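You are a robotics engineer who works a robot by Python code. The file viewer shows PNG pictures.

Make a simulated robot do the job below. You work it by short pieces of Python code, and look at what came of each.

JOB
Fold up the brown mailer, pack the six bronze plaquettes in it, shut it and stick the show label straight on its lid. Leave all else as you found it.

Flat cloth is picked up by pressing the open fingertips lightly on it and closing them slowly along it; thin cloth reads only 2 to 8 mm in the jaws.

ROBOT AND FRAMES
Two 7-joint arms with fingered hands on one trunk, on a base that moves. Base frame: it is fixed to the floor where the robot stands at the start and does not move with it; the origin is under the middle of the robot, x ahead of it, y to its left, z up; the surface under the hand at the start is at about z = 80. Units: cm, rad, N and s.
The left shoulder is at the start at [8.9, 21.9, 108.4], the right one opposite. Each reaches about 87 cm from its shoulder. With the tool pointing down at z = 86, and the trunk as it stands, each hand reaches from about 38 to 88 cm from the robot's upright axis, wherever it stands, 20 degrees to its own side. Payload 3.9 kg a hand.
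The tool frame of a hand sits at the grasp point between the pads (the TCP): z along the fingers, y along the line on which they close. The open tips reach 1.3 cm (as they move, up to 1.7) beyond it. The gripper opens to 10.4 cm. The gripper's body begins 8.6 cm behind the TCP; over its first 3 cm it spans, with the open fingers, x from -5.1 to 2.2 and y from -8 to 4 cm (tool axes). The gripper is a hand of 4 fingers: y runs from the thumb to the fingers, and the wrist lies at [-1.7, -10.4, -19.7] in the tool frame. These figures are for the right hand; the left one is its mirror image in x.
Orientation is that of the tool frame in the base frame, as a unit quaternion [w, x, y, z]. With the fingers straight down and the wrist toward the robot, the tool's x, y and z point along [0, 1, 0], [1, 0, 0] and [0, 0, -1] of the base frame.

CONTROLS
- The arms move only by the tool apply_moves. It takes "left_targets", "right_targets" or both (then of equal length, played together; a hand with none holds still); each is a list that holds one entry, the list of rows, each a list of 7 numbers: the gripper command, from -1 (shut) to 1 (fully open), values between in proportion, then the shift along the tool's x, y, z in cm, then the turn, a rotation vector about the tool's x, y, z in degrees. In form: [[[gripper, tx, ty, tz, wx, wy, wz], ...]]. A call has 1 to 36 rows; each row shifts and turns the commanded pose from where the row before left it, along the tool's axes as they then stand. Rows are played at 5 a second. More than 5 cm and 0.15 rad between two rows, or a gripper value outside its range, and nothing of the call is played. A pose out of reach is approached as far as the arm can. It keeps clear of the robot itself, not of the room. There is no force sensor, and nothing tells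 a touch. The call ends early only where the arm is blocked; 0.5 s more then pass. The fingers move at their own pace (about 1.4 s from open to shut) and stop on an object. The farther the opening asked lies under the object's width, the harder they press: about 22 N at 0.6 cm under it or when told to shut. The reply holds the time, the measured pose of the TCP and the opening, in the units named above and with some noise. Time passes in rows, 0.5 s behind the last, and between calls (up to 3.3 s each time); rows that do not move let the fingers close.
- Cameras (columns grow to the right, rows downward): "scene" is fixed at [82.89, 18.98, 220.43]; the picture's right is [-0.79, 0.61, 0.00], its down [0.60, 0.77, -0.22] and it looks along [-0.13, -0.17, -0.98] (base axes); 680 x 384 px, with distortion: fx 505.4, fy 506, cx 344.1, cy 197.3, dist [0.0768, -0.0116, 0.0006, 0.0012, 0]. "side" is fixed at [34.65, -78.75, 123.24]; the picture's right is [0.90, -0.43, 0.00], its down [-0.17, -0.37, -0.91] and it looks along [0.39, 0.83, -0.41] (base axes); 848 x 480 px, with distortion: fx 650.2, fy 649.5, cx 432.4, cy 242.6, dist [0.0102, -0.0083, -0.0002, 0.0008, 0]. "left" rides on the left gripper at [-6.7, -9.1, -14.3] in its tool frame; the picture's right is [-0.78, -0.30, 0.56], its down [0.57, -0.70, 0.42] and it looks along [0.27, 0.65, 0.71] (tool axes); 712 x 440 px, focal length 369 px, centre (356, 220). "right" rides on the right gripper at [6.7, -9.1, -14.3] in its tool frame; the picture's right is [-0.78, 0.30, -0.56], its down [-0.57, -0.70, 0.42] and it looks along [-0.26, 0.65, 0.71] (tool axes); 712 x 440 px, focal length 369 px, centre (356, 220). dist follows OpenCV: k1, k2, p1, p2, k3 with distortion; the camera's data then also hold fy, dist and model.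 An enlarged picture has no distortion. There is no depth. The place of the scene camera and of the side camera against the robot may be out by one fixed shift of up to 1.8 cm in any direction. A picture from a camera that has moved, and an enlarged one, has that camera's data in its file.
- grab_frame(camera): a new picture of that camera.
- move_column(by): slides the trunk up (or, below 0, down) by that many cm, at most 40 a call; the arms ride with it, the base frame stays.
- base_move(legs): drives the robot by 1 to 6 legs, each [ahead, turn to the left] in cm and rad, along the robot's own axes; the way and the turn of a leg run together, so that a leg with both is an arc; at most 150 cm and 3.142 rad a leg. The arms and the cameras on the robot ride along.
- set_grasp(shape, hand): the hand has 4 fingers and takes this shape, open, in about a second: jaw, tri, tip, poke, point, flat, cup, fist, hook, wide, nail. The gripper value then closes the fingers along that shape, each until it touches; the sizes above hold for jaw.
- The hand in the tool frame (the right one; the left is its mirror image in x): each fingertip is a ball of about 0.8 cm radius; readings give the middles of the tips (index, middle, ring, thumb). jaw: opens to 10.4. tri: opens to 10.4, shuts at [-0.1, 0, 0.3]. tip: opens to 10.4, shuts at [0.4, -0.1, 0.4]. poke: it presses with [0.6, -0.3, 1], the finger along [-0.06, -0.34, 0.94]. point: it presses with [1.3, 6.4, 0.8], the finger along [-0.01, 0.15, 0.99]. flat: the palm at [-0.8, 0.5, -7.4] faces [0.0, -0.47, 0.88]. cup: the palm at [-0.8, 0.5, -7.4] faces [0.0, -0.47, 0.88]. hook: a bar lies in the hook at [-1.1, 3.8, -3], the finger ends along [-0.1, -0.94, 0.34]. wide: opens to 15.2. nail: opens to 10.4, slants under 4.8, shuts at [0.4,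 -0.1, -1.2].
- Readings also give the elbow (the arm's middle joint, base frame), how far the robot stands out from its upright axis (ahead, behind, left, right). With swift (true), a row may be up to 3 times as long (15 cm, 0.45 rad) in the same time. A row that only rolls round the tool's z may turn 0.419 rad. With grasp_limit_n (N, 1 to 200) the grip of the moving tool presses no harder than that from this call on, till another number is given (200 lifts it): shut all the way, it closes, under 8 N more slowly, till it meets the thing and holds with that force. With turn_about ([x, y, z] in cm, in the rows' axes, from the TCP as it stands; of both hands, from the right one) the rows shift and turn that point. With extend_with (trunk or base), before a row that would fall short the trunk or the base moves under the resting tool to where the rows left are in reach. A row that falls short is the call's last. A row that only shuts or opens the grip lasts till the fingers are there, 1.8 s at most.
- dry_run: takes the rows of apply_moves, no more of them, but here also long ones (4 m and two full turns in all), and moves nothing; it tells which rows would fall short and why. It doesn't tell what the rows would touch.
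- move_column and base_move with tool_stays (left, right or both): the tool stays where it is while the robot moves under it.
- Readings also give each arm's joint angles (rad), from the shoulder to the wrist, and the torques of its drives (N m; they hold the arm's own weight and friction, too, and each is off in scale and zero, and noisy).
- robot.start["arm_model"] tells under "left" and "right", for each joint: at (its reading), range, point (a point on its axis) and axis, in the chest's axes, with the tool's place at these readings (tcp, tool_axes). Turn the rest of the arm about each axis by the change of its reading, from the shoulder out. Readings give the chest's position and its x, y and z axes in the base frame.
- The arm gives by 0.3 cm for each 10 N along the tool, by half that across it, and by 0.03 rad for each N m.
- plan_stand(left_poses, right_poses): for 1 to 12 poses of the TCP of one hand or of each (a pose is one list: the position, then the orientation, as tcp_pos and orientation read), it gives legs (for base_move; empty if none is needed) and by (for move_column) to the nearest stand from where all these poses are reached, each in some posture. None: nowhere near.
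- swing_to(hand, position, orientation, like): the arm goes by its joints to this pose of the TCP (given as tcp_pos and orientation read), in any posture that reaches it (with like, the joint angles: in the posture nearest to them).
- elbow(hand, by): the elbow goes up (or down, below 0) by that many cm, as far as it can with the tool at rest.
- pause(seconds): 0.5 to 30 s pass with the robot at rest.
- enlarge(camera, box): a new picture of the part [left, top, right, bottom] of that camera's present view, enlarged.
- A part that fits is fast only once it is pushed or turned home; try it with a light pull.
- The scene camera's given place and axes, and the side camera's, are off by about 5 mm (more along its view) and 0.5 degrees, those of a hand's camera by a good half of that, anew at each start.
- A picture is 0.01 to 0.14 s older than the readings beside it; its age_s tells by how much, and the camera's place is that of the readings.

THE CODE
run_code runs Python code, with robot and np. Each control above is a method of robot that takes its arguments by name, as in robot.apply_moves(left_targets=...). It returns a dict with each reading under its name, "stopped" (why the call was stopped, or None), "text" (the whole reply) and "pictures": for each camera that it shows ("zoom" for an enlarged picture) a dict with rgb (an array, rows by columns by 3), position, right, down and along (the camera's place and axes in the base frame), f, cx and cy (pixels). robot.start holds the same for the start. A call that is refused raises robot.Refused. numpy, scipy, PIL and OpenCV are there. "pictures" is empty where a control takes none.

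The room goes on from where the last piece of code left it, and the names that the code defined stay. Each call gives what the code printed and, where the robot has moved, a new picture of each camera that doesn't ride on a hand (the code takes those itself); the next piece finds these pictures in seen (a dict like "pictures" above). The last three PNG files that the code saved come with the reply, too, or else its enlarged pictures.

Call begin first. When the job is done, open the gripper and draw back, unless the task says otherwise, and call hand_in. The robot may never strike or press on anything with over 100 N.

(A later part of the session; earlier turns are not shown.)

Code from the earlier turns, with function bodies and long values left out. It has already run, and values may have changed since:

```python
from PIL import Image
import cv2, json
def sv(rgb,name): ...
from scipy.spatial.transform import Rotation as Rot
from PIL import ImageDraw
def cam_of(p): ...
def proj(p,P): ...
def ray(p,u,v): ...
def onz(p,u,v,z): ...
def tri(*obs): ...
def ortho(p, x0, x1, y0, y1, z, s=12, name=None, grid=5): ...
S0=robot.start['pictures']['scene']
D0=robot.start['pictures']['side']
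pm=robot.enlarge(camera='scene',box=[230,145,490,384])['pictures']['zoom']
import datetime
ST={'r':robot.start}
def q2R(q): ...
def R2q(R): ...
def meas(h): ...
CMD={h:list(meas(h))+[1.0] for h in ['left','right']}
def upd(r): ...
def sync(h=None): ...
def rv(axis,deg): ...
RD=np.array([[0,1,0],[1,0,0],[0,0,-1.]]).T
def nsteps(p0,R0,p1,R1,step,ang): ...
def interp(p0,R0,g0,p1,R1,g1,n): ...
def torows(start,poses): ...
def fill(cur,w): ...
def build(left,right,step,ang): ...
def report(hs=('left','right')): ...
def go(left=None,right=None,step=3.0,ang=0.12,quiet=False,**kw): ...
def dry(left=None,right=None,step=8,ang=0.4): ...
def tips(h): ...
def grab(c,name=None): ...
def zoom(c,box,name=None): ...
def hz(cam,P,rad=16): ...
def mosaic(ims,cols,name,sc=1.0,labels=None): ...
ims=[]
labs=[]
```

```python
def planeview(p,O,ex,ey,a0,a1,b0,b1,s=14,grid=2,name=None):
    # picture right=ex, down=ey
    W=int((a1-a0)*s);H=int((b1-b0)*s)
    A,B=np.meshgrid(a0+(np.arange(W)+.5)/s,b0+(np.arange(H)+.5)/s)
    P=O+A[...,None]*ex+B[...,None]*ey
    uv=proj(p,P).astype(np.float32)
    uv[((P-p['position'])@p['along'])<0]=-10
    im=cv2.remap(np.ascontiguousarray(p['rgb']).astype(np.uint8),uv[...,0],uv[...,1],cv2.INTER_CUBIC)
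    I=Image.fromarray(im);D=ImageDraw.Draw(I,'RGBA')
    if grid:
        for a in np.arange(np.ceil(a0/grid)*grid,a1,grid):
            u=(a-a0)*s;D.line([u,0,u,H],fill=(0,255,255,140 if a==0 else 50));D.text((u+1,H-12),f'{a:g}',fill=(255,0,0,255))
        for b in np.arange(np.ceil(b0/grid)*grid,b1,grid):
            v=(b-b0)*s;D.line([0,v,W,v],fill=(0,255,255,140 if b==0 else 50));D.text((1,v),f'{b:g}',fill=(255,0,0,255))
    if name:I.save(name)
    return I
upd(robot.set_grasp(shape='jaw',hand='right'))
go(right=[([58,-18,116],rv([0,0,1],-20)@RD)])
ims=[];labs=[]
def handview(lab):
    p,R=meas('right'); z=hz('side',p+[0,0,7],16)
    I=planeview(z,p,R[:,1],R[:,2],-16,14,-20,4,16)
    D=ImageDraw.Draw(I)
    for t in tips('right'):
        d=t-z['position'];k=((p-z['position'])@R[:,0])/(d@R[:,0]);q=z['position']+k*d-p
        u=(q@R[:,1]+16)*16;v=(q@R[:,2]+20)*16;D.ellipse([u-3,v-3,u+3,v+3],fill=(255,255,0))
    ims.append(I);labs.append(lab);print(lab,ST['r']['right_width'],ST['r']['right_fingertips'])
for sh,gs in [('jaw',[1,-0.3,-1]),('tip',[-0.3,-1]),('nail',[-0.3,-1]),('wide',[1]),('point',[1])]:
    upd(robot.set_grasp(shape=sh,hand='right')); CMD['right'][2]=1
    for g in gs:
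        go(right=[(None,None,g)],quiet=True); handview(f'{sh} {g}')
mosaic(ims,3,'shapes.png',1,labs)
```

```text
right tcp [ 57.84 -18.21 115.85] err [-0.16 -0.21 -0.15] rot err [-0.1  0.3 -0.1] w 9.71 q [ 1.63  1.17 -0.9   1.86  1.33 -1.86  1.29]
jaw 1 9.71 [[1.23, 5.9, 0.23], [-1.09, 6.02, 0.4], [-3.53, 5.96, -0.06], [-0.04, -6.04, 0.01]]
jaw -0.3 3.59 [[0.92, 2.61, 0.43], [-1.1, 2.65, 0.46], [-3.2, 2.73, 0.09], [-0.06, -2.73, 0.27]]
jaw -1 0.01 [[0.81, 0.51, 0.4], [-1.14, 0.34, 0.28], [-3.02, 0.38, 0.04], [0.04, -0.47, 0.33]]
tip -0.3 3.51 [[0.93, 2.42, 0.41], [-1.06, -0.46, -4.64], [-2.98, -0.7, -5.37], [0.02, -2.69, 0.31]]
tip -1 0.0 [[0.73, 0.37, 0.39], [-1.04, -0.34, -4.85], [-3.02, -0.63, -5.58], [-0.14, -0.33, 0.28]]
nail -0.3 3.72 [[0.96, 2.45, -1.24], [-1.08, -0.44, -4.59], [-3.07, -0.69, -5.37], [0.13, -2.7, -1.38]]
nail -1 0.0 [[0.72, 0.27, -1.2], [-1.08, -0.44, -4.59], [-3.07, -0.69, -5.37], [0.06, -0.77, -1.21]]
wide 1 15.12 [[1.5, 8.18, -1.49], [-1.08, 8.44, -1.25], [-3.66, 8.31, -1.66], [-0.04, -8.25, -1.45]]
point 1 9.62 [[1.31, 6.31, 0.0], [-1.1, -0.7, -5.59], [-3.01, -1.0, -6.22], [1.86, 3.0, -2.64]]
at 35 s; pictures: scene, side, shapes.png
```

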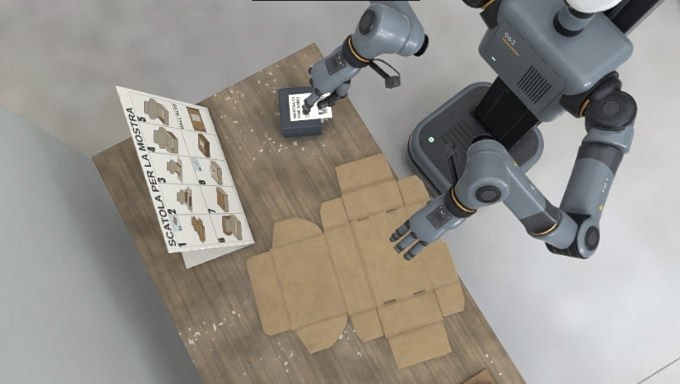

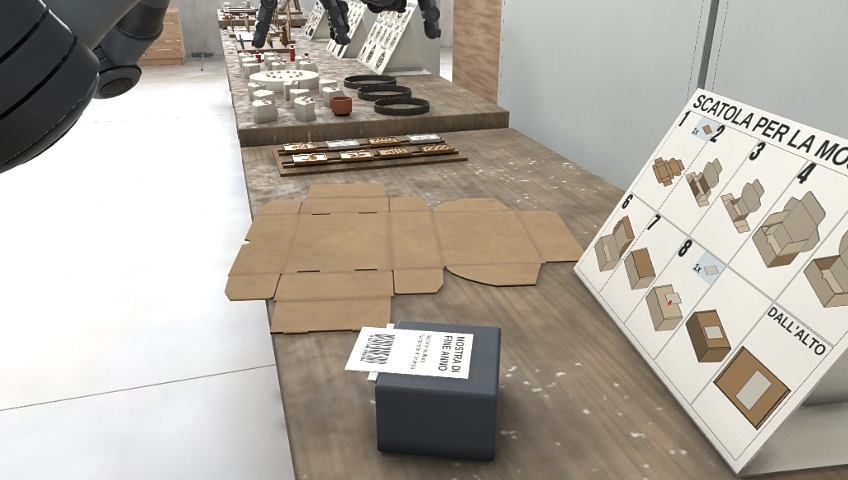

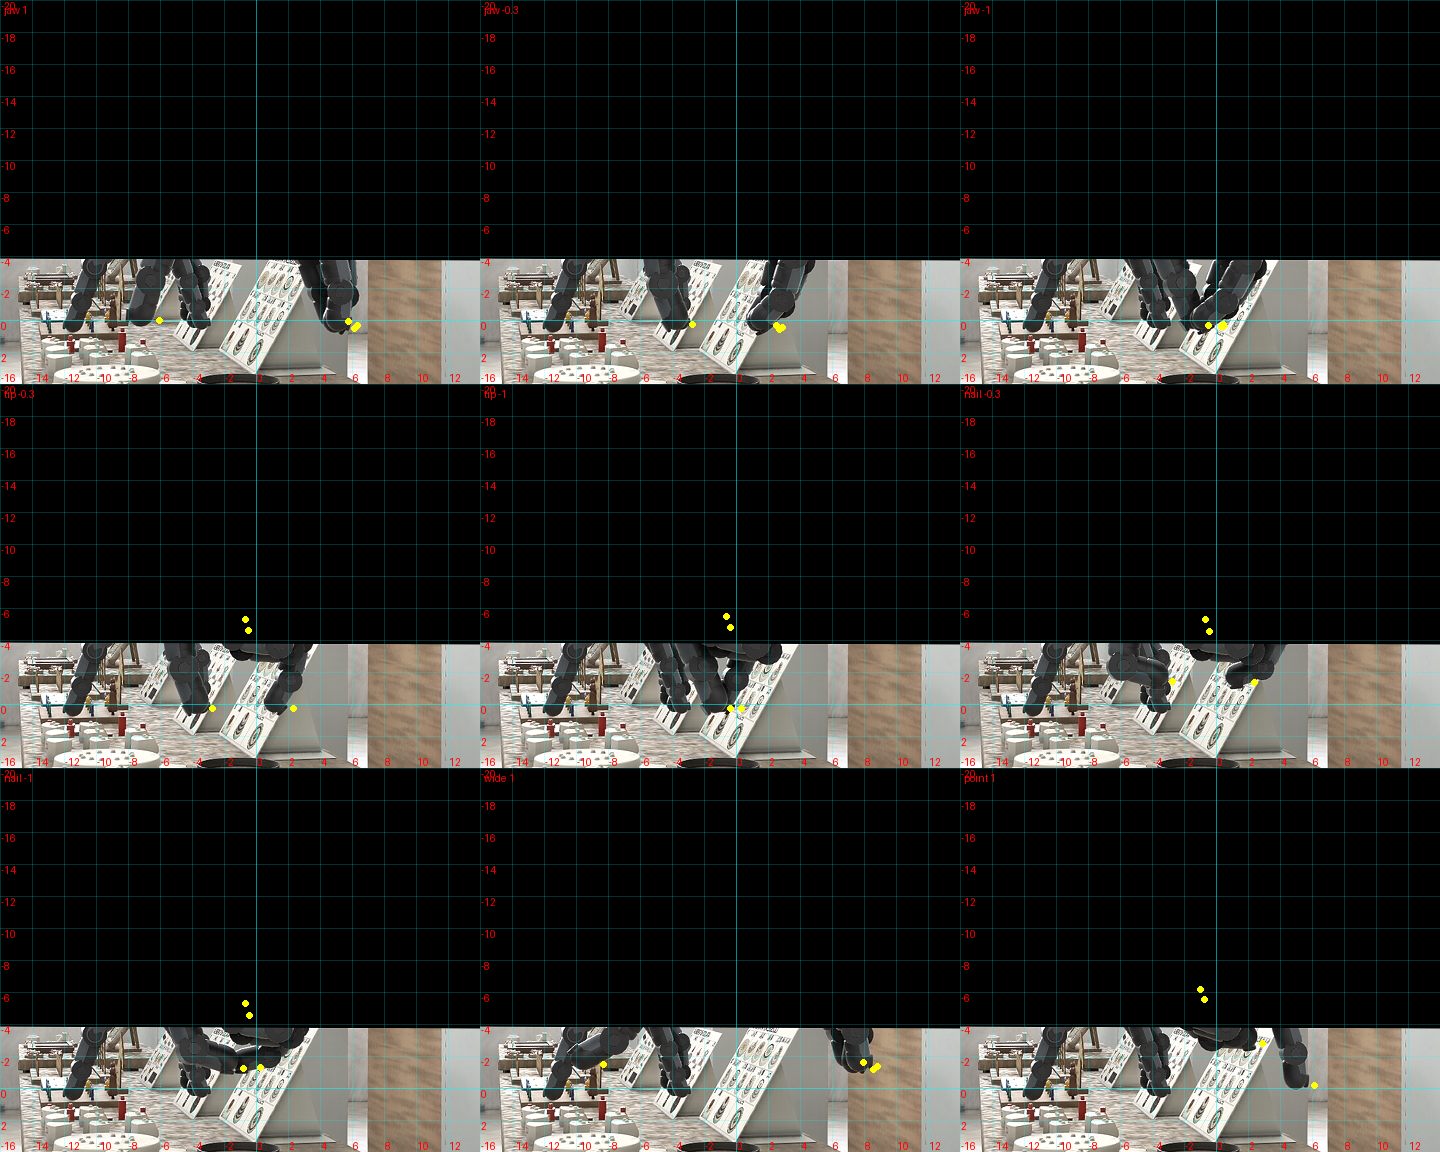

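```python
AM=robot.start['arm_model']
def rodr(a,t):
    K=np.array([[0,-a[2],a[1]],[a[2],0,-a[0]],[-a[1],a[0],0]]);return np.eye(3)+np.sin(t)*K+(1-np.cos(t))*K@K
AMn={h:dict(at=np.array(AM[h]['at']),rng=np.array(AM[h]['range']),pt=np.array(AM[h]['point']),ax=np.array([np.array(a)/np.linalg.norm(a) for a in AM[h]['axis']]),tcp=np.array(AM[h]['tcp']),R=np.array(AM[h]['tool_axes']).T) for h in AM}
def fk(h,q):
    m=AMn[h];R=np.eye(3);t=np.zeros(3);P=[];A=[]
    for i in range(7):
        P.append(R@m['pt'][i]+t);A.append(R@m['ax'][i])
        Ri=rodr(m['ax'][i],q[i]-m['at'][i]);t=t+R@(m['pt'][i]-Ri@m['pt'][i]);R=R@Ri
    return R@m['tcp']+t,R@m['R'],np.array(P),np.array(A)
def chest():
    r=ST['r'];return np.array(r['chest position']),np.array(r['chest axes']).T
def ik(h,p,R,q0=None,ch=None,it=80,margin=0.05):
    c,C=ch or chest();p=C.T@(np.array(p)-c);R=C.T@R;m=AMn[h]
    q=np.array(ST['r'][h+'_joint angles'] if q0 is None else q0,float);lo=m['rng'][:,0]+margin;hi=m['rng'][:,1]-margin;mid=(lo+hi)/2
    for k in range(it):
        x,Rx,P,A=fk(h,q);e=np.r_[(p-x)/30,Rot.from_matrix(R@Rx.T).as_rotvec()]
        J=np.vstack([np.cross(A,x-P).T/30,A.T])
        w=np.ones(7)
        for _ in range(2):
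            Jw=J*w;Ji=Jw.T@np.linalg.inv(Jw@Jw.T+1e-3*np.eye(6));dq=Ji@e
            if k<it*0.6:
                g=-0.15*((q-mid)/(hi-lo)*2)**5;dq=dq+w*((np.eye(7)-Ji@Jw)@g)
            w=np.where(((q<=lo+1e-6)&(dq<0))|((q>=hi-1e-6)&(dq>0)),0,w)
        n=np.abs(dq).max();dq=dq*min(1,0.3/max(n,1e-9));q=np.clip(q+dq,lo,hi)
    x,Rx,P,A=fk(h,q)
    return q,np.linalg.norm(p-x),np.degrees(np.linalg.norm(Rot.from_matrix(R@Rx.T).as_rotvec())),P@C.T+c
for h in ['left','right']:
    x,R,P,A=fk(h,ST['r'][h+'_joint angles']);c,C=chest();print(C@x+c,meas(h)[0],np.degrees(Rot.from_matrix(C@R@meas(h)[1].T).as_rotvec()))
def ori(yaw=0,pitch=0,roll=0):
    # RD, then roll about heading axis(+: fingers lean to the left), pitch(+: fingers forward), yaw about vertical
    return rv([0,0,1],yaw)@rv([0,1,0],-pitch)@rv([1,0,0],roll)@RD
for D in [45,52,60]:
  for cz in [107,120]:
    print('D',D,'chest z',cz)
    for pitch in [-30,0,30,60]:
        s=''
        for yaw in [-90,-60,-30,0,30,60,90,120,150]:
            q,e,a,P=ik('right',[D,-10,85],ori(yaw,pitch),q0=AMn['right']['at'],ch=(np.array([0,0,cz]),np.eye(3)),it=50)
            s+=' ok ' if e<0.3 and a<1 else ' -- '
        print('  pitch',pitch,s)
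```

```text
[ 59.91  14.91 111.88] [ 60.03  14.99 111.91] [ 0.02  0.05 -0.03]
[ 57.76 -18.25 115.96] [ 57.85 -18.22 115.84] [0.02 0.11 0.02]
D 45 chest z 107
  pitch -30  ok  ok  ok  ok  ok  ok  ok  ok  ok 
  pitch 0  ok  ok  ok  ok  ok  ok  ok  ok  ok 
  pitch 30  ok  --  ok  ok  ok  ok  ok  ok  ok 
  pitch 60  --  ok  ok  --  ok  --  ok  ok  -- 
D 45 chest z 120
  pitch -30  ok  ok  ok  ok  ok  ok  ok  ok  ok 
  pitch 0  --  ok  ok  ok  ok  ok  ok  ok  ok 
  pitch 30  ok  --  ok  ok  ok  ok  ok  ok  ok 
  pitch 60  --  ok  ok  --  ok  ok  ok  ok  -- 
D 52 chest z 107
  pitch -30  ok  ok  ok  ok  ok  ok  ok  ok  ok 
  pitch 0  ok  ok  ok  ok  ok  ok  ok  ok  ok 
  pitch 30  ok  ok  ok  ok  ok  ok  ok  ok  -- 
  pitch 60  --  ok  ok  --  ok  ok  ok  ok  -- 
D 52 chest z 120
  pitch -30  ok  ok  ok  ok  ok  ok  ok  ok  ok 
  pitch 0  ok  ok  ok  ok  ok  ok  ok  ok  ok 
  pitch 30  ok  ok  ok  ok  ok  ok  ok  ok  -- 
  pitch 60  --  ok  ok  ok  ok  ok  ok  --  -- 
D 60 chest z 107
  pitch -30  ok  ok  ok  ok  ok  ok  ok  ok  ok 
  pitch 0  ok  ok  ok  ok  ok  ok  ok  ok  ok 
  pitch 30  ok  ok  ok  ok  ok  ok  ok  ok  -- 
  pitch 60  --  ok  ok  ok  ok  ok  ok  --  -- 
D 60 chest z 120
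  pitch -30  ok  ok  ok  ok  ok  ok  ok  ok  ok 
  pitch 0  ok  ok  ok  ok  ok  ok  ok  ok  ok 
  pitch 30  ok  ok  ok  ok  ok  ok  ok  --  -- 
  pitch 60  --  ok  ok  ok  ok  ok  ok  --  --
at 35 s; pictures: none, as the robot has not moved
```

```python
upd(robot.set_grasp(shape='jaw',hand='right'));CMD['right'][2]=1
go(left=[([48,27,112],RD)],right=[([48,-27,112],RD)])
r=upd(robot.base_move(legs=[[0,1.213],[35.8,0],[0,-1.562]]))
print(r['text']);sync()
```

```text
left tcp [ 47.95  26.9  112.  ] err [-0.05 -0.1   0.  ] rot err [0. 0. 0.] w 10.37 q [ 0.83  1.56 -0.07  2.24  1.57 -1.68  0.9 ]
right tcp [ 47.65 -27.08 111.73] err [-0.35 -0.08 -0.27] rot err [ 0.  -0.2  0. ] w 9.31 q [ 1.26  1.87 -0.62  2.29  1.74 -1.4   0.88]
time: 48.5
left_tcp_pos: [67.04, 40.81, 111.97]
left_orientation: [0.0, 0.825, 0.565, 0.0]
left_width: 10.37
left_shape: jaw
left_fingertips: [[-1.21, 5.86, 0.31], [1.02, 6.03, 0.4], [3.48, 6.04, 0.01], [0.01, -6.0, 0.18]]
left_joint angles: [0.833, 1.562, -0.073, 2.244, 1.573, -1.679, 0.904]
left_joint torques: [6.92, 6.35, 7.63, -4.14, -1.36, 0.69, 0.1]
left_elbow: [46.57, 72.91, 111.79]
right_tcp_pos: [47.45, -9.35, 111.71]
right_orientation: [0.002, 0.825, 0.565, 0.001]
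right_width: 9.31
right_shape: jaw
right_fingertips: [[1.21, 5.77, 0.36], [-1.08, 5.91, 0.41], [-3.45, 6.06, 0.13], [0.07, -5.92, 0.04]]
right_joint angles: [1.264, 1.871, -0.613, 2.286, 1.738, -1.401, 0.885]
right_joint torques: [8.84, 4.26, 7.69, -4.34, -1.28, 0.52, 0.1]
right_elbow: [5.5, -16.72, 118.46]
trunk travel left (down, up): [-52.0, 42.0]
robot x, y, heading: [12.46, 33.13, -0.362]
stands out: [55.6, 23.6, 56.6, 56.5]
chest position: [12.68, 33.07, 106.72]
chest axes: [[0.9326, -0.3608, -0.0001], [0.3608, 0.9326, -0.0003], [0.0002, 0.0003, 1.0]]
at 49 s; pictures: scene, side
```

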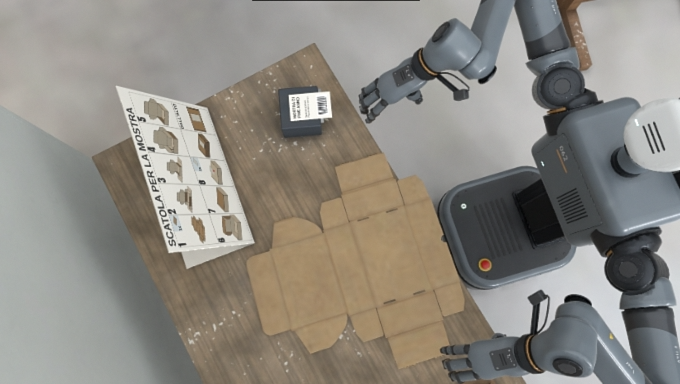

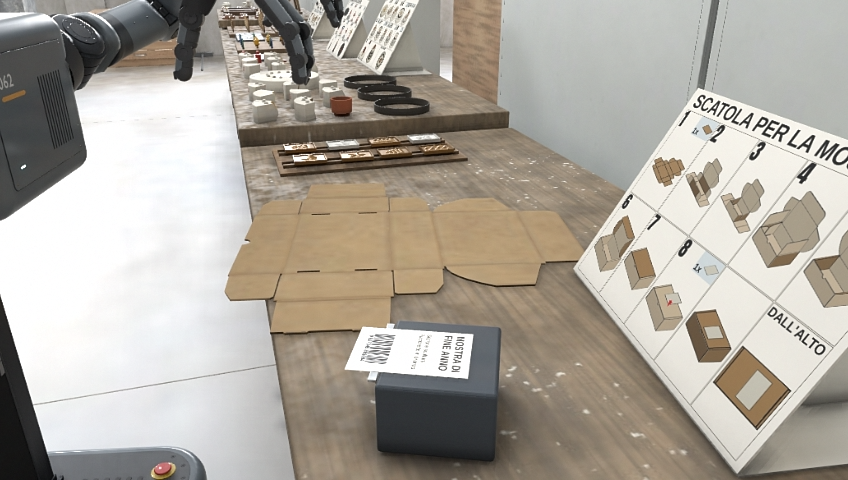

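```python
HD=-20.0
W0=np.array([63.3,15.0,80.0]);RW=rv([0,0,1],HD)
def Wp(u,v,w): return W0+RW@np.array([u,v,w],float)
def toW(P): return (np.asarray(P)-W0)@RW
def Wo(yaw=0,pitch=0,roll=0): return RW@ori(yaw,pitch,roll)
CAL=[]
CAL.append(('scene',zoom('scene',[235,140,485,384]),None))
CAL.append(('side',zoom('side',[215,165,595,345]),None))
def calshot(h):
    robot.pause(seconds=0.5)
    r=upd(robot.grab_frame(camera=h));p=r['pictures'][h];CAL.append((h,p,meas(h)))
for pos,o in [((-4,-16,22),Wo(0,-10)),((0,-2,24),Wo(-25,-20)),((4,-14,17),Wo(35,-20)),((0,-10,28),Wo(0,-30))]:
    go(right=[(Wp(*pos),o)],quiet=True);calshot('right')
go(right=[(Wp(-4,-30,28),Wo())],quiet=True)
for pos,o in [((-4,16,22),Wo(0,-10)),((0,2,24),Wo(25,-20)),((4,14,17),Wo(-35,-20)),((0,10,28),Wo(0,-30))]:
    go(left=[(Wp(*pos),o)],quiet=True);calshot('left')
go(left=[(Wp(-4,30,28),Wo())])
mosaic([c[1]['rgb'] for c in CAL[2:]],4,'cal.png',0.5)
```

```text
left tcp [ 69.86  44.57 108.11] err [0.06 0.01 0.11] rot err [ 0.3 -0.4  0.4] w 10.37 q [ 1.39  1.98 -0.93  2.31  1.68 -1.23  0.81]
at 85 s; pictures: scene, side, cal.png
```

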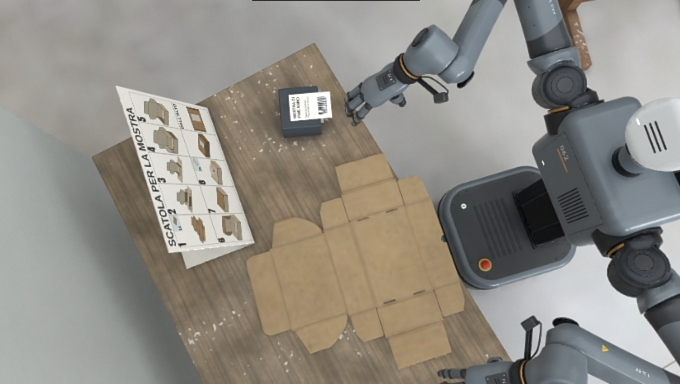

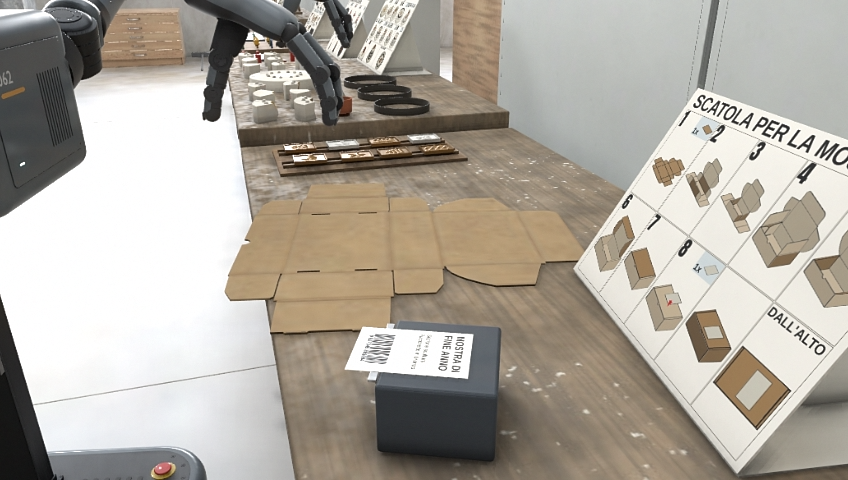

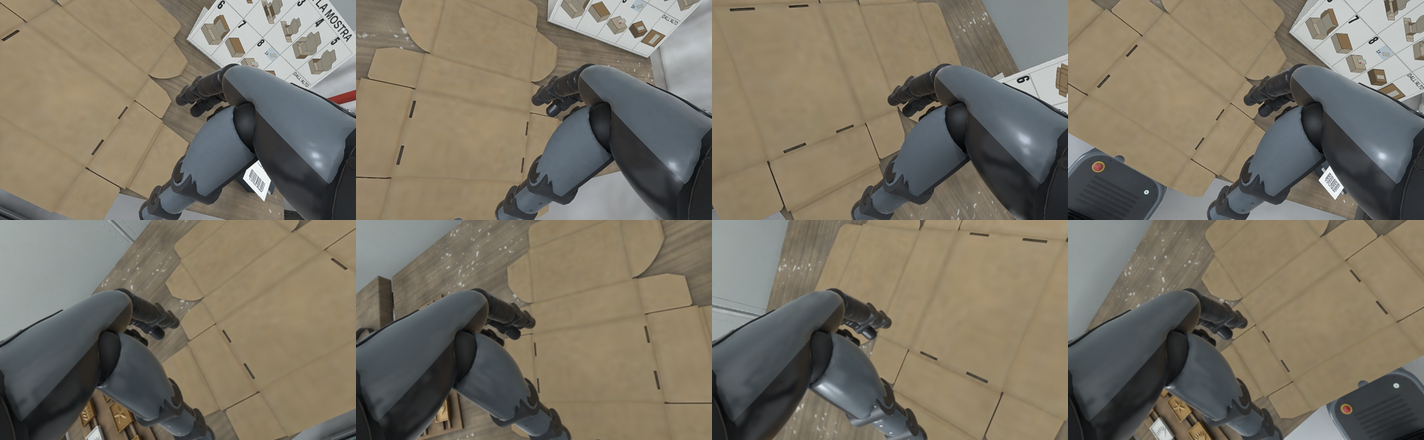

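```python
def wortho(p,u0,u1,v0,v1,w=0,s=12,grid=5,name=None):
    W=int((v1-v0)*s);H=int((u1-u0)*s)
    Vv,U=np.meshgrid(v1-(np.arange(W)+.5)/s,u1-(np.arange(H)+.5)/s)
    P=W0+np.stack([U,Vv,np.full_like(U,w)],-1)@RW.T
    uv=proj(p,P).astype(np.float32);uv[((P-p['position'])@p['along'])<0]=-10
    im=cv2.remap(np.ascontiguousarray(p['rgb']).astype(np.uint8),uv[...,0],uv[...,1],cv2.INTER_CUBIC)
    if not grid and not name: return im
    return wgrid(im,u0,u1,v0,v1,s,grid,name)
def wgrid(im,u0,u1,v0,v1,s,grid,name=None):
    I=Image.fromarray(im);D=ImageDraw.Draw(I,'RGBA');H,W=im.shape[:2]
    if grid:
        for x in np.arange(np.ceil(u0/grid)*grid,u1,grid):
            v=(u1-x)*s; D.line([0,v,W,v],fill=(0,255,255,50)); D.text((2,v),f'{x:g}',fill=(255,0,0,255))
        for y in np.arange(np.ceil(v0/grid)*grid,v1,grid):
            u=(v1-y)*s; D.line([u,0,u,H],fill=(0,255,255,50)); D.text((u+1,2),f'{y:g}',fill=(255,0,0,255))
    if name: I.save(name)
    return I
TILES=[zoom('scene',[x,y,x+142,y+80]) for x in (235,345) for y in (145,200,255,304)]
def stitch(tiles,u0,u1,v0,v1,w,s):
    out=None
    for t in tiles:
        im=wortho(t,u0,u1,v0,v1,w,s,0);m=cv2.erode((im.sum(2)>0).astype(np.uint8),np.ones((5,5)))>0
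        if out is None: out=np.zeros_like(im)
        out[m]=im[m]
    return out
REF=stitch(TILES,-20,42,-32,32,0,20)
wgrid(REF,-20,42,-32,32,20,2,'ref.png')
```

```text
at 91 s; pictures: ref.png
```

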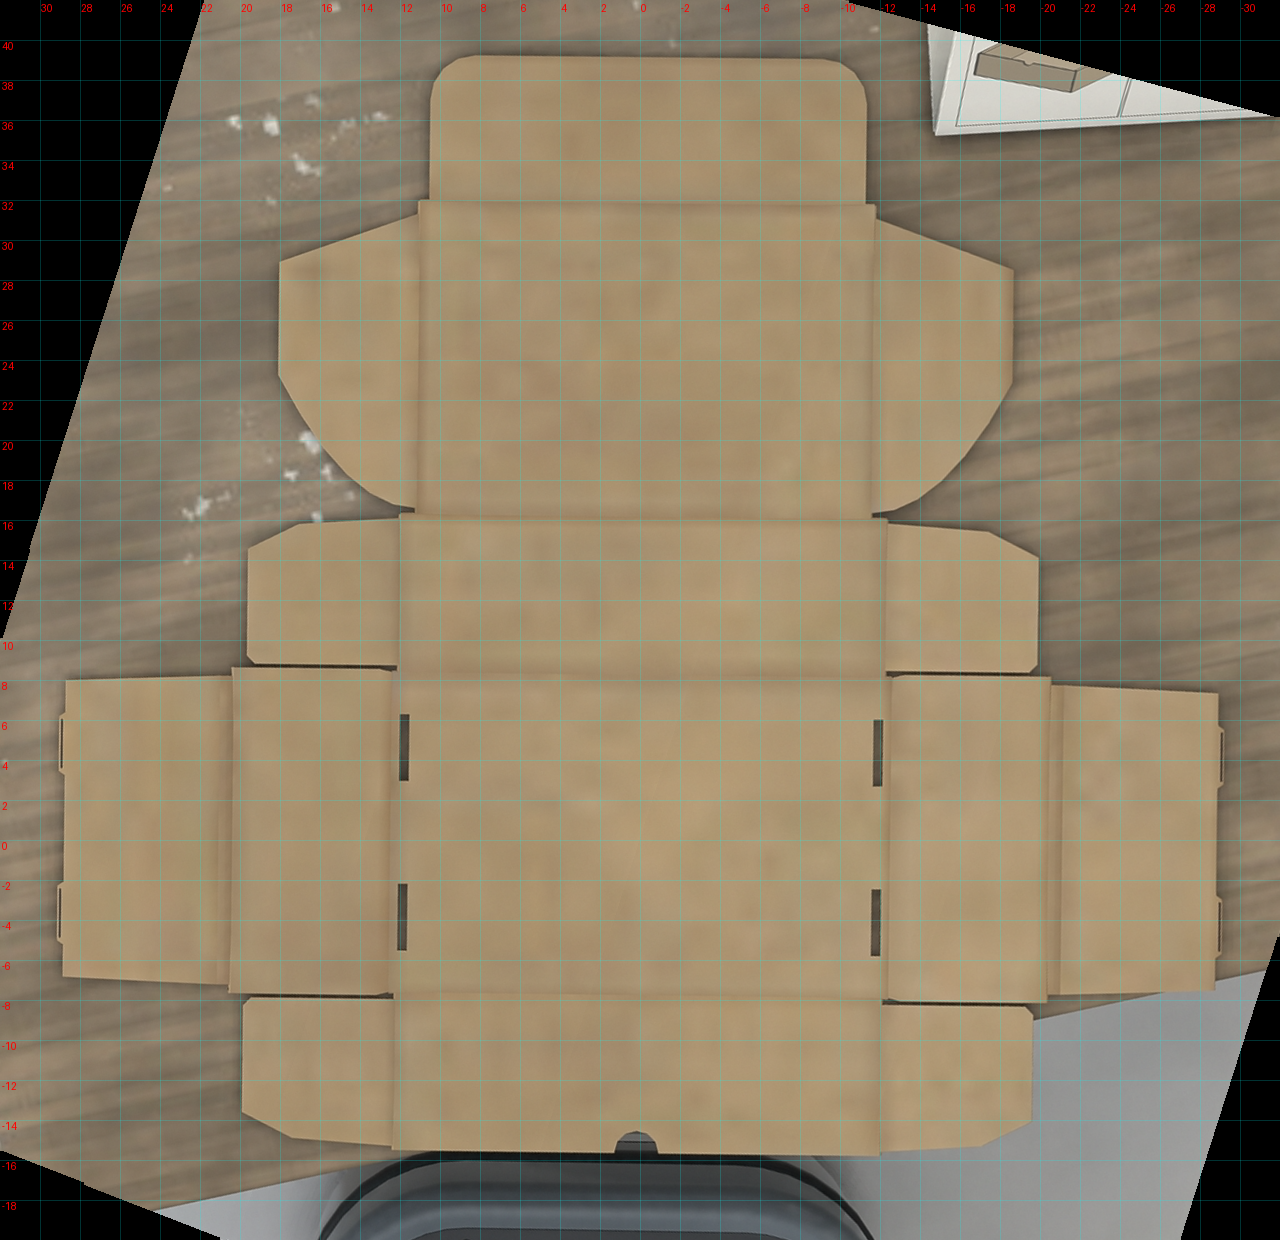

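```python
from scipy.optimize import least_squares
FE=[(4.65,11.8),(-3.85,11.9),(4.4,-11.9),(-4.1,-11.8),(8.6,20.1),(-7.7,20.3),(8.3,-20.1),(-8.1,-20.0),(16.2,11.8),(16.1,-11.9),(31.6,11),(31.5,-11.6),(28.9,18),(28.5,-18.6),(38.5,9.8),(38.3,-10.6),(8,28.7),(-6.8,28.9),(7.3,-28.9),(-7.5,-28.7),(8.7,12.5),(-7.7,12.5),(8.3,-12.5),(-8.1,-12.3),(14.8,19.4),(14.4,-19.7),(-13.8,19.6)]
def feat(im):
    f=im.astype(np.float32);return cv2.GaussianBlur(np.log(f[...,0]+10),(0,0),1.5)
OBS=[]
RF=feat(REF)
for ci,(cam,p,pose) in enumerate(CAL):
    im=wortho(p,-20,42,-32,32,0,20,0);G=feat(im);n=0;offs=[]
    for fi,(u,v) in enumerate(FE):
        y=int(round((42-u)*20));x=int(round((32-v)*20));h=44 if fi<4 else 32;m=56
        if min(y,x)-h-m<0 or y+h+m>1240 or x+h+m>1280: m=min(y-h,x-h,1240-y-h,1280-x-h)
        T=RF[y-h:y+h,x-h:x+h];res=cv2.matchTemplate(G[y-h-m:y+h+m,x-h-m:x+h+m],T,cv2.TM_CCOEFF_NORMED)
        _,mx,_,loc=cv2.minMaxLoc(res)
        dx,dy=loc[0]-m,loc[1]-m
        pat=im[y+dy-h:y+dy+h,x+dx-h:x+dx+h].astype(int)
        if mx>0.75 and (pat.sum(2)==0).mean()<0.01 and (pat[...,2]>=pat[...,0]).mean()<0.03 and 0<loc[0]<2*m and 0<loc[1]<2*m:
            P=Wp(42-(y+dy)/20,32-(x+dx)/20,0);OBS.append((ci,fi,proj(p,P)));offs.append((fi,-dy/20,-dx/20))
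    o=np.array(offs);print(cam,len(offs),np.median(o[:,1:],0),o[:,1:].std(0))
def corr(p,cam,par,pose=None):
    q=dict(p);dt,dr=par[:3],Rot.from_rotvec(np.radians(par[3:6])).as_matrix()
    Rc=np.array([p['right'],p['down'],p['along']]).T
    U,_,Vt=np.linalg.svd(Rc);Rc=U@Vt
    q['position']=p['position']+Rc@dt;Rn=Rc@dr
    q['right'],q['down'],q['along']=Rn.T
    return q
names=['scene','side','left','right']
def resid(x):
    CP={n:x[6*i:6*i+6] for i,n in enumerate(names)};z=x[24];pts=x[25:].reshape(-1,2);out=[]
    cams=[corr(p,c,CP[c]) for c,p,_ in CAL]
    for ci,fi,uv in OBS:
        P=Wp(*pts[fi],z);q=cams[ci];out+=list((proj(q,P)-uv)*np.linalg.norm(P-q['position'])/q['f']/0.08)
    for n in names:
        s=[1.2]*3+[0.5]*3 if n in('scene','side') else [0.3]*3+[0.3]*3
        out+=list(CP[n]/s)
    out+=list((pts-np.array(FE)).ravel()/5)
    return np.array(out)
x0=np.r_[np.zeros(25),np.array(FE).ravel()]
sol=least_squares(resid,x0,loss='soft_l1');x=sol.x
CP={n:x[6*i:6*i+6] for i,n in enumerate(names)};print(CP,'z',x[24]);print((x[25:].reshape(-1,2))[:4])
e=resid(x)[:2*len(OBS)].reshape(-1,2)*0.08
for ci in range(len(CAL)):
    k=[i for i,o in enumerate(OBS) if o[0]==ci];print(CAL[ci][0],np.median(np.linalg.norm(e[k],axis=1)).round(3),np.median(e[k],0))
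```

```text
scene 26 [ 0.05 -0.05] [0.01 0.04]
side 18 [-0.9   1.77] [0.06 0.25]
right 10 [0.45 0.97] [0.16 0.07]
right 12 [0.65 0.78] [0.21 0.13]
right 5 [0.25 1.15] [0.04 0.02]
right 15 [0.45 0.8 ] [0.18 0.14]
left 12 [0.5 0.8] [0.09 0.07]
left 13 [0.2  0.85] [0.05 0.11]
left 9 [0.4  0.95] [0.08 0.07]
left 16 [0.3  0.65] [0.09 0.11]
{'scene': array([-1.17,  0.44,  0.14, -0.11,  0.47,  0.06]), 'side': array([ 1.04,  0.5 , -0.77,  0.23,  0.15, -0.22]), 'left': array([ 0.05, -0.62, -0.55, -0.57, -0.14,  0.16]), 'right': array([ 0.52,  0.41, -0.45,  0.26, -0.21, -0.15])} z 0.34780799242142274
[[  5.06  12.4 ]
 [ -3.44  12.51]
 [  4.74 -11.23]
 [ -3.76 -11.14]]
scene 0.025 [0.   0.01]
side 0.03 [0. 0.]
right 0.069 [ 0.05 -0.  ]
right 0.042 [-0.02  0.03]
right 0.092 [0.05 0.05]
right 0.04 [-0.02 -0.02]
left 0.081 [0.05 0.03]
left 0.043 [ 0.02 -0.01]
left 0.176 [ 0.02 -0.17]
left 0.11 [-0.07  0.05]
at 91 s; pictures: none, as the robot has not moved
```

```python
W0=Wp(0.65,0.635,0);HD=-20.75;RW=rv([0,0,1],HD)
def grab(c,name=None):
    r=upd(robot.grab_frame(camera=c)); p=corr(r['pictures'][c],c,CP[c])
    if name: sv(p['rgb'],name)
    return p
def zoom(c,box,name=None):
    r=robot.enlarge(camera=c,box=[int(b) for b in box]); p=corr(r['pictures']['zoom'],c,CP[c])
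    if name: sv(p['rgb'],name)
    return p
S0=corr(robot.start['pictures']['scene'],'scene',CP['scene']);D0=corr(robot.start['pictures']['side'],'side',CP['side'])
def hz(cam,P,rad=16):
    base=S0 if cam=='scene' else D0
    c=proj(base,P); k=base['f']*rad/np.linalg.norm(P-base['position'])
    W,H=(680,384) if cam=='scene' else (848,480)
    box=[max(0,c[0]-k),max(0,c[1]-k),min(W,c[0]+k),min(H,c[1]+k)]
    return zoom(cam,box)
go(right=[(Wp(0,-12,16),Wo(10))])
ims=[];labs=[]
for sh,gs in [('jaw',[1,-0.3,-1]),('tip',[-1]),('nail',[-0.2,-1]),('point',[1]),('poke',[1]),('flat',[1])]:
    upd(robot.set_grasp(shape=sh,hand='right')); CMD['right'][2]=1
    for g in gs:
        if sh in('jaw','tip','nail'): go(right=[(None,None,g)],quiet=True)
        handview(f'{sh} {g}')
mosaic(ims,3,'shapes.png',1,labs)
```

```text
right tcp [60.    4.2  95.98] err [ 0.12  0.05 -0.02] rot err [ 0.3 -0.2 -0.1] w 9.31 q [ 1.34  1.27 -1.13  2.27  1.12 -1.28  1.21]
jaw 1 9.31 [[1.21, 5.77, 0.36], [-1.08, 5.91, 0.41], [-3.45, 6.06, 0.13], [0.07, -5.92, 0.04]]
jaw -0.3 3.66 [[0.85, 2.63, 0.34], [-1.09, 2.56, 0.46], [-3.18, 2.72, 0.15], [0.01, -2.8, 0.36]]
jaw -1 0.02 [[0.73, 0.47, 0.27], [-1.07, 0.38, 0.26], [-2.98, 0.38, 0.08], [-0.06, -0.48, 0.21]]
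tip -1 0.01 [[0.69, 0.28, 0.38], [-1.11, -0.27, -4.69], [-2.91, -0.71, -5.39], [-0.03, -0.82, 0.32]]
nail -0.2 4.19 [[1.01, 2.77, -1.22], [-1.15, -0.43, -4.71], [-2.91, -0.71, -5.39], [0.01, -2.9, -1.37]]
nail -1 0.0 [[0.69, 0.22, -1.18], [-1.07, -0.29, -4.61], [-2.91, -0.71, -5.39], [-0.03, -0.75, -1.33]]
point 1 0.0 [[1.27, 6.4, -0.14], [-1.09, -0.86, -5.09], [-3.0, -1.05, -5.47], [2.05, 3.2, -2.77]]
poke 1 0.0 [[0.59, -0.59, 0.15], [-1.1, -0.29, -4.32], [-2.95, -0.69, -5.0], [1.72, 0.06, -3.3]]
flat 1 0.0 [[1.62, 9.22, -1.99], [-1.05, 10.31, -1.57], [-3.8, 8.91, -1.67], [4.49, 5.31, -4.48]]
at 115 s; pictures: scene, side, shapes.png
```

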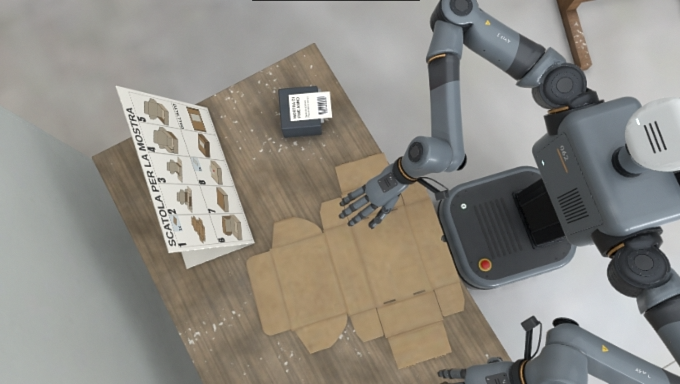

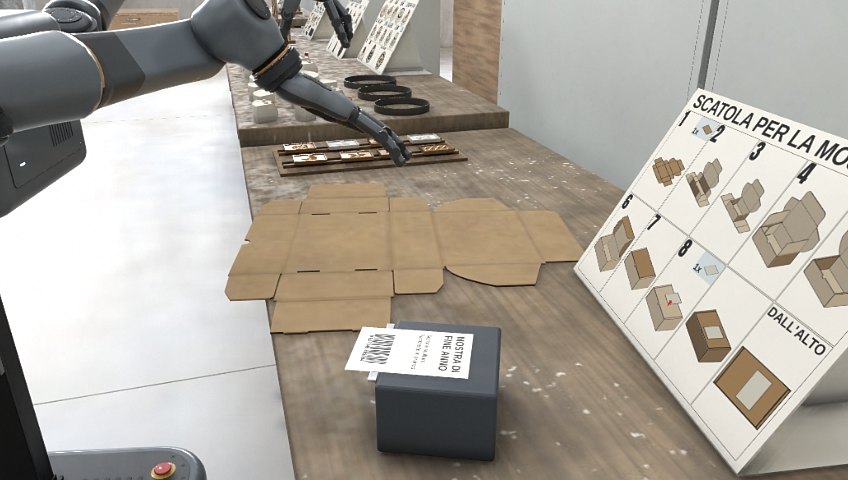

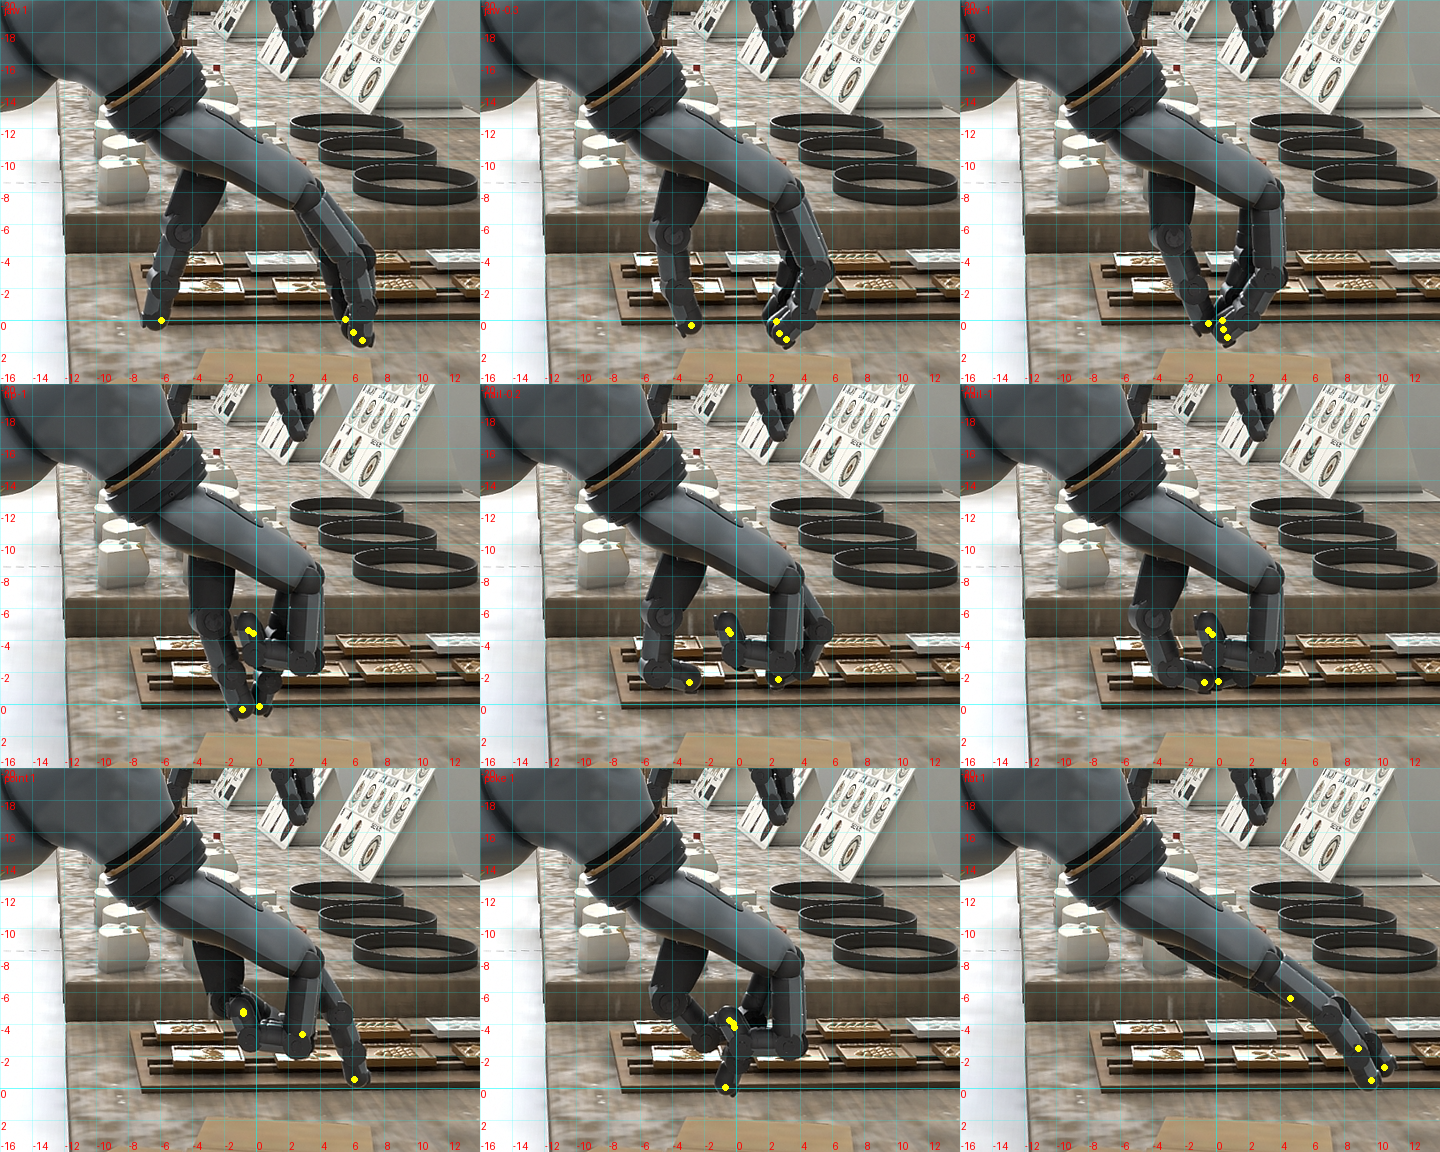

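```python
def shape(h,s):
    upd(robot.set_grasp(shape=s,hand=h));CMD[h][2]=1.0
def at(P,R,tip,g=None): return (np.asarray(P)-R@np.asarray(tip,float),R,g)
def wrep(h):
    p,R=meas(h);print(h,'tcpW',toW(p),'errW',(p-CMD[h][0])@RW,'w',ST['r'][h+'_width'],'tipsW',toW(tips(h)).round(2).tolist())
go(right=[(Wp(-14,-20,20),Wo(10))],left=[(Wp(2,14,16),Wo(-60),0.2),(Wp(2,5,5),Wo(-80),0.2)])
for w in [2.2,1.8,1.6,1.4,1.2]:
    go(left=[(Wp(2,5,w),)],step=1.0,quiet=True);wrep('left');print(ST['r']['left_joint torques'])
```

```text
left tcp [70.7  33.15 99.95] err [ 2.93 13.81 14.95] rot err [ 0.1 -0.1 40.5] w 7.57 q [ 1.32  1.65 -1.03  2.16  1.78 -0.99  0.2 ]
right tcp [50.21  2.36 98.34] err [ 6.26  0.73 -1.66] rot err [0. 0. 0.] w 0.0 q [ 0.6   0.74 -0.25  2.51  0.83 -2.01  0.85]
left tcpW [-0.15 19.1  17.24] errW [-2.15 14.1  15.04] w 6.31 tipsW [[2.21, 15.88, 16.83], [3.59, 17.5, 16.92], [4.93, 19.18, 17.27], [-3.22, 21.56, 16.92]]
[8.51, 4.87, 8.85, -3.07, -1.09, 0.99, 0.15]
left tcpW [-0.18 18.98 16.87] errW [-2.18 13.98 15.07] w 6.28 tipsW [[2.19, 15.77, 16.46], [3.56, 17.38, 16.55], [4.9, 19.06, 16.9], [-3.23, 21.54, 16.59]]
[9.01, 4.69, 8.62, -3.35, -1.08, 1.06, 0.15]
left tcpW [-0.13 19.03 16.71] errW [-2.13 14.03 15.11] w 6.28 tipsW [[2.24, 15.82, 16.3], [3.61, 17.43, 16.39], [4.95, 19.11, 16.74], [-3.18, 21.59, 16.43]]
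[8.52, 4.46, 8.44, -3.45, -0.97, 1.02, 0.13]
left tcpW [-0.22 19.27 16.45] errW [-2.22 14.27 15.05] w 6.28 tipsW [[2.15, 16.05, 16.04], [3.52, 17.66, 16.13], [4.86, 19.34, 16.48], [-3.27, 21.82, 16.17]]
[8.66, 5.15, 8.93, -2.83, -0.87, 1.03, 0.07]
left tcpW [-0.23 19.12 16.36] errW [-2.23 14.12 15.16] w 6.28 tipsW [[2.14, 15.9, 15.95], [3.52, 17.51, 16.04], [4.85, 19.19, 16.39], [-3.28, 21.67, 16.08]]
[8.45, 4.35, 8.79, -3.14, -1.04, 1.06, 0.1]
at 121 s; pictures: scene, side
```

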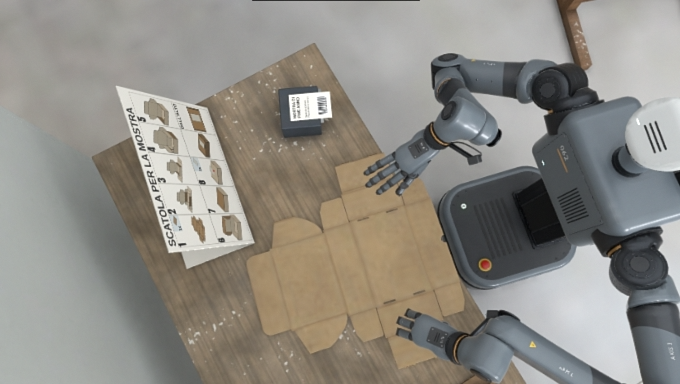

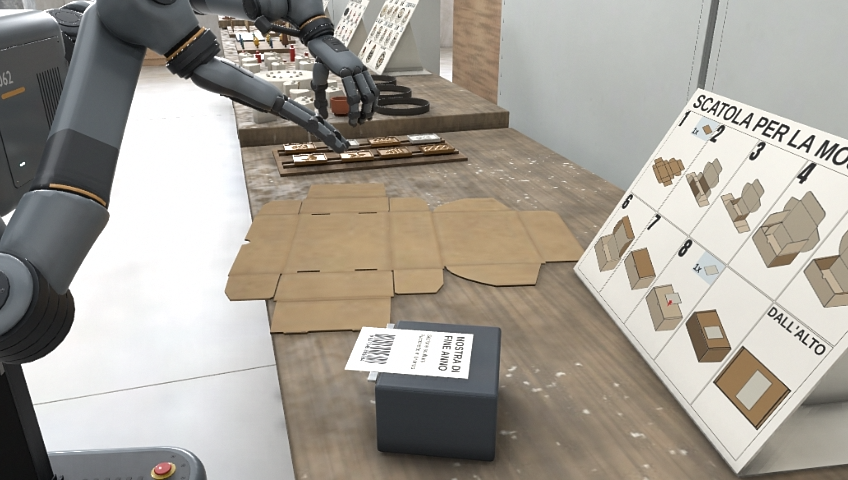

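```python
sync();CMD['left'][2]=0.2
r=dry(right=[(Wp(-16,-20,20),Wo(10))]);print(r.keys())
r=dry(right=[(Wp(-4,-20,20),Wo(10))]);print({k:v for k,v in r.items() if k!='text'})
```

```text
right hand would fall short: row 1, 2 (row 1: joint 4, 6 at its end (1 is at the shoulder); short by 4.1 cm and 0.0 rad; another posture of the arm reaches the last pose; with extend_with the robot looks for a place from which the rows are in reach)
right fingertips at the last pose, as now bent (base frame): [[51.5, 2.1, 102.0], [52.3, -0.8, 101.9], [51.0, -3.4, 102.3], [48.5, 5.3, 104.6]]
dict_keys(['stopped', 'text', 'right hand would fall short', 'right fingertips at the last pose, as now bent (base frame)', 'pictures'])
every row is in reach
right fingertips at the last pose, as now bent (base frame): [[62.7, -2.2, 102.0], [63.5, -5.1, 101.8], [62.2, -7.7, 102.2], [59.7, 1.0, 104.6]]
{'stopped': None, 'every row is in reach': '', 'right fingertips at the last pose, as now bent (base frame)': [[62.7, -2.2, 102.0], [63.5, -5.1, 101.8], [62.2, -7.7, 102.2], [59.7, 1.0, 104.6]], 'pictures': {}}
at 121 s; pictures: scene, side
```

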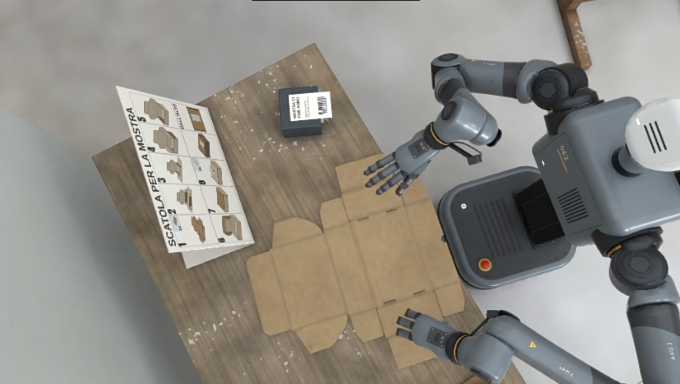

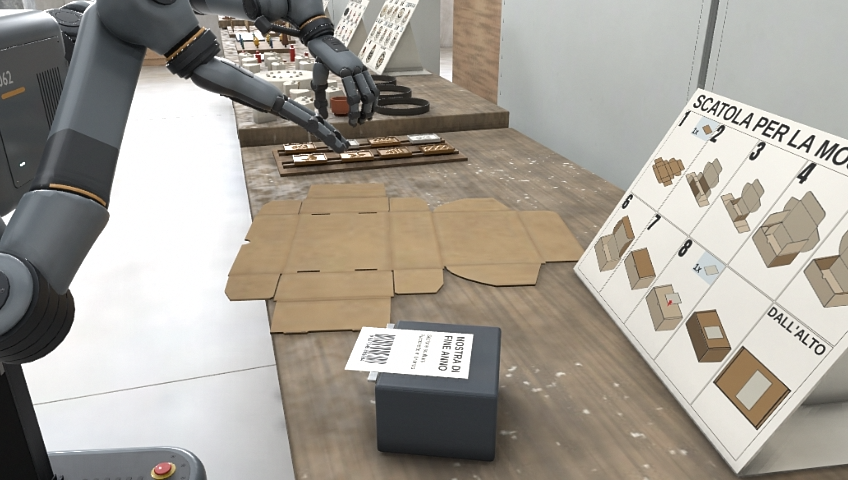

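```python
class Fail(Exception): pass
def go(left=None,right=None,step=3.0,ang=0.12,quiet=True,check=True,tol=1.5,**kw):
    out=build(left,right,step,ang); n=len(next(iter(out.values())))
    if check:
        k=int(np.ceil(n/36));idx=list(range(k-1,n,k))
        if idx[-1]!=n-1: idx=(idx+[n-1]) if len(idx)<36 else idx[:-1]+[n-1]
        r=robot.dry_run(**{h+'_targets':[torows(CMD[h],[out[h][i] for i in idx])] for h in out})
        if 'every row is in reach' not in r['text']: raise Fail(f'DRY n={len(idx)} '+r['text'].split('\n')[0]+' | '+' '.join(l for l in r['text'].split('\n')[1:] if 'short' in l))
    for i in range(0,n,36):
        args={h+'_targets':[torows(CMD[h],out[h][i:i+36])] for h in out}
        r=upd(robot.apply_moves(**args,**kw))
        for h in out: CMD[h]=list(out[h][min(i+36,n)-1])
        extra=[l for l in r['text'].split('\n') if ('short' in l or 'block' in l or 'stop' in l)]
        bad=any(np.linalg.norm(meas(h)[0]-CMD[h][0])>tol for h in out)
        if r['stopped'] or extra or bad:
            print('STOP',r['stopped'],extra); report(tuple(out))
            for h in out: sync(h)
            raise Fail('move ended short')
    if not quiet: report(tuple(out))
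    return True
upd(robot.base_move(legs=[[-9,0]]));upd(robot.move_column(by=8));sync()
print(ST['r']['robot x, y, heading'],ST['r']['chest position'])
go(left=[(Wp(2,14,16),Wo(-60),0.2),(Wp(2,5,5),Wo(-80),0.2)],quiet=False)
for w in [2.2,1.8,1.6,1.4,1.2]:
    go(left=[(Wp(2,5,w),)],step=1.0,quiet=True);wrep('left');print(ST['r']['left_joint torques'])
```

```text
[4.94, 36.47, -0.373] [4.58, 36.3, 115.02]
left tcp [67.7  19.27 85.3 ] err [-0.07 -0.07  0.3 ] rot err [ 0.1 -0.  -0.2] w 6.28 q [ 1.17  0.75 -1.13  1.3   1.82 -1.01 -0.79]
left tcpW [2.1  5.1  2.29] errW [0.1  0.1  0.09] w 6.28 tipsW [[1.8, 1.12, 1.87], [3.89, 1.45, 1.95], [6.0, 1.85, 2.3], [1.45, 9.03, 2.02]]
[14.99, 4.87, 8.55, 1.27, -0.17, 0.58, 0.04]
left tcpW [2.09 5.14 1.83] errW [0.09 0.14 0.03] w 6.28 tipsW [[1.77, 1.16, 1.43], [3.87, 1.48, 1.5], [5.98, 1.88, 1.85], [1.45, 9.07, 1.55]]
[14.92, 5.26, 8.36, 1.8, -0.24, 0.6, 0.1]
left tcpW [1.98 5.16 1.64] errW [-0.02  0.16  0.04] w 6.28 tipsW [[1.67, 1.18, 1.23], [3.76, 1.5, 1.31], [5.88, 1.9, 1.66], [1.34, 9.09, 1.36]]
[15.06, 4.81, 8.48, 1.28, -0.08, 0.44, 0.05]
left tcpW [2.   5.13 1.59] errW [-0.    0.13  0.19] w 6.29 tipsW [[1.68, 1.14, 1.19], [3.78, 1.47, 1.27], [5.89, 1.86, 1.62], [1.35, 9.05, 1.3]]
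[13.77, 4.4, 7.68, 0.73, -0.35, 0.39, 0.05]
left tcpW [1.99 5.14 1.59] errW [-0.01  0.14  0.39] w 6.29 tipsW [[1.67, 1.16, 1.2], [3.76, 1.48, 1.28], [5.88, 1.87, 1.63], [1.36, 9.07, 1.29]]
[12.39, 4.99, 6.42, 0.97, -0.28, 0.0, 0.07]
at 130 s; pictures: scene, side
```

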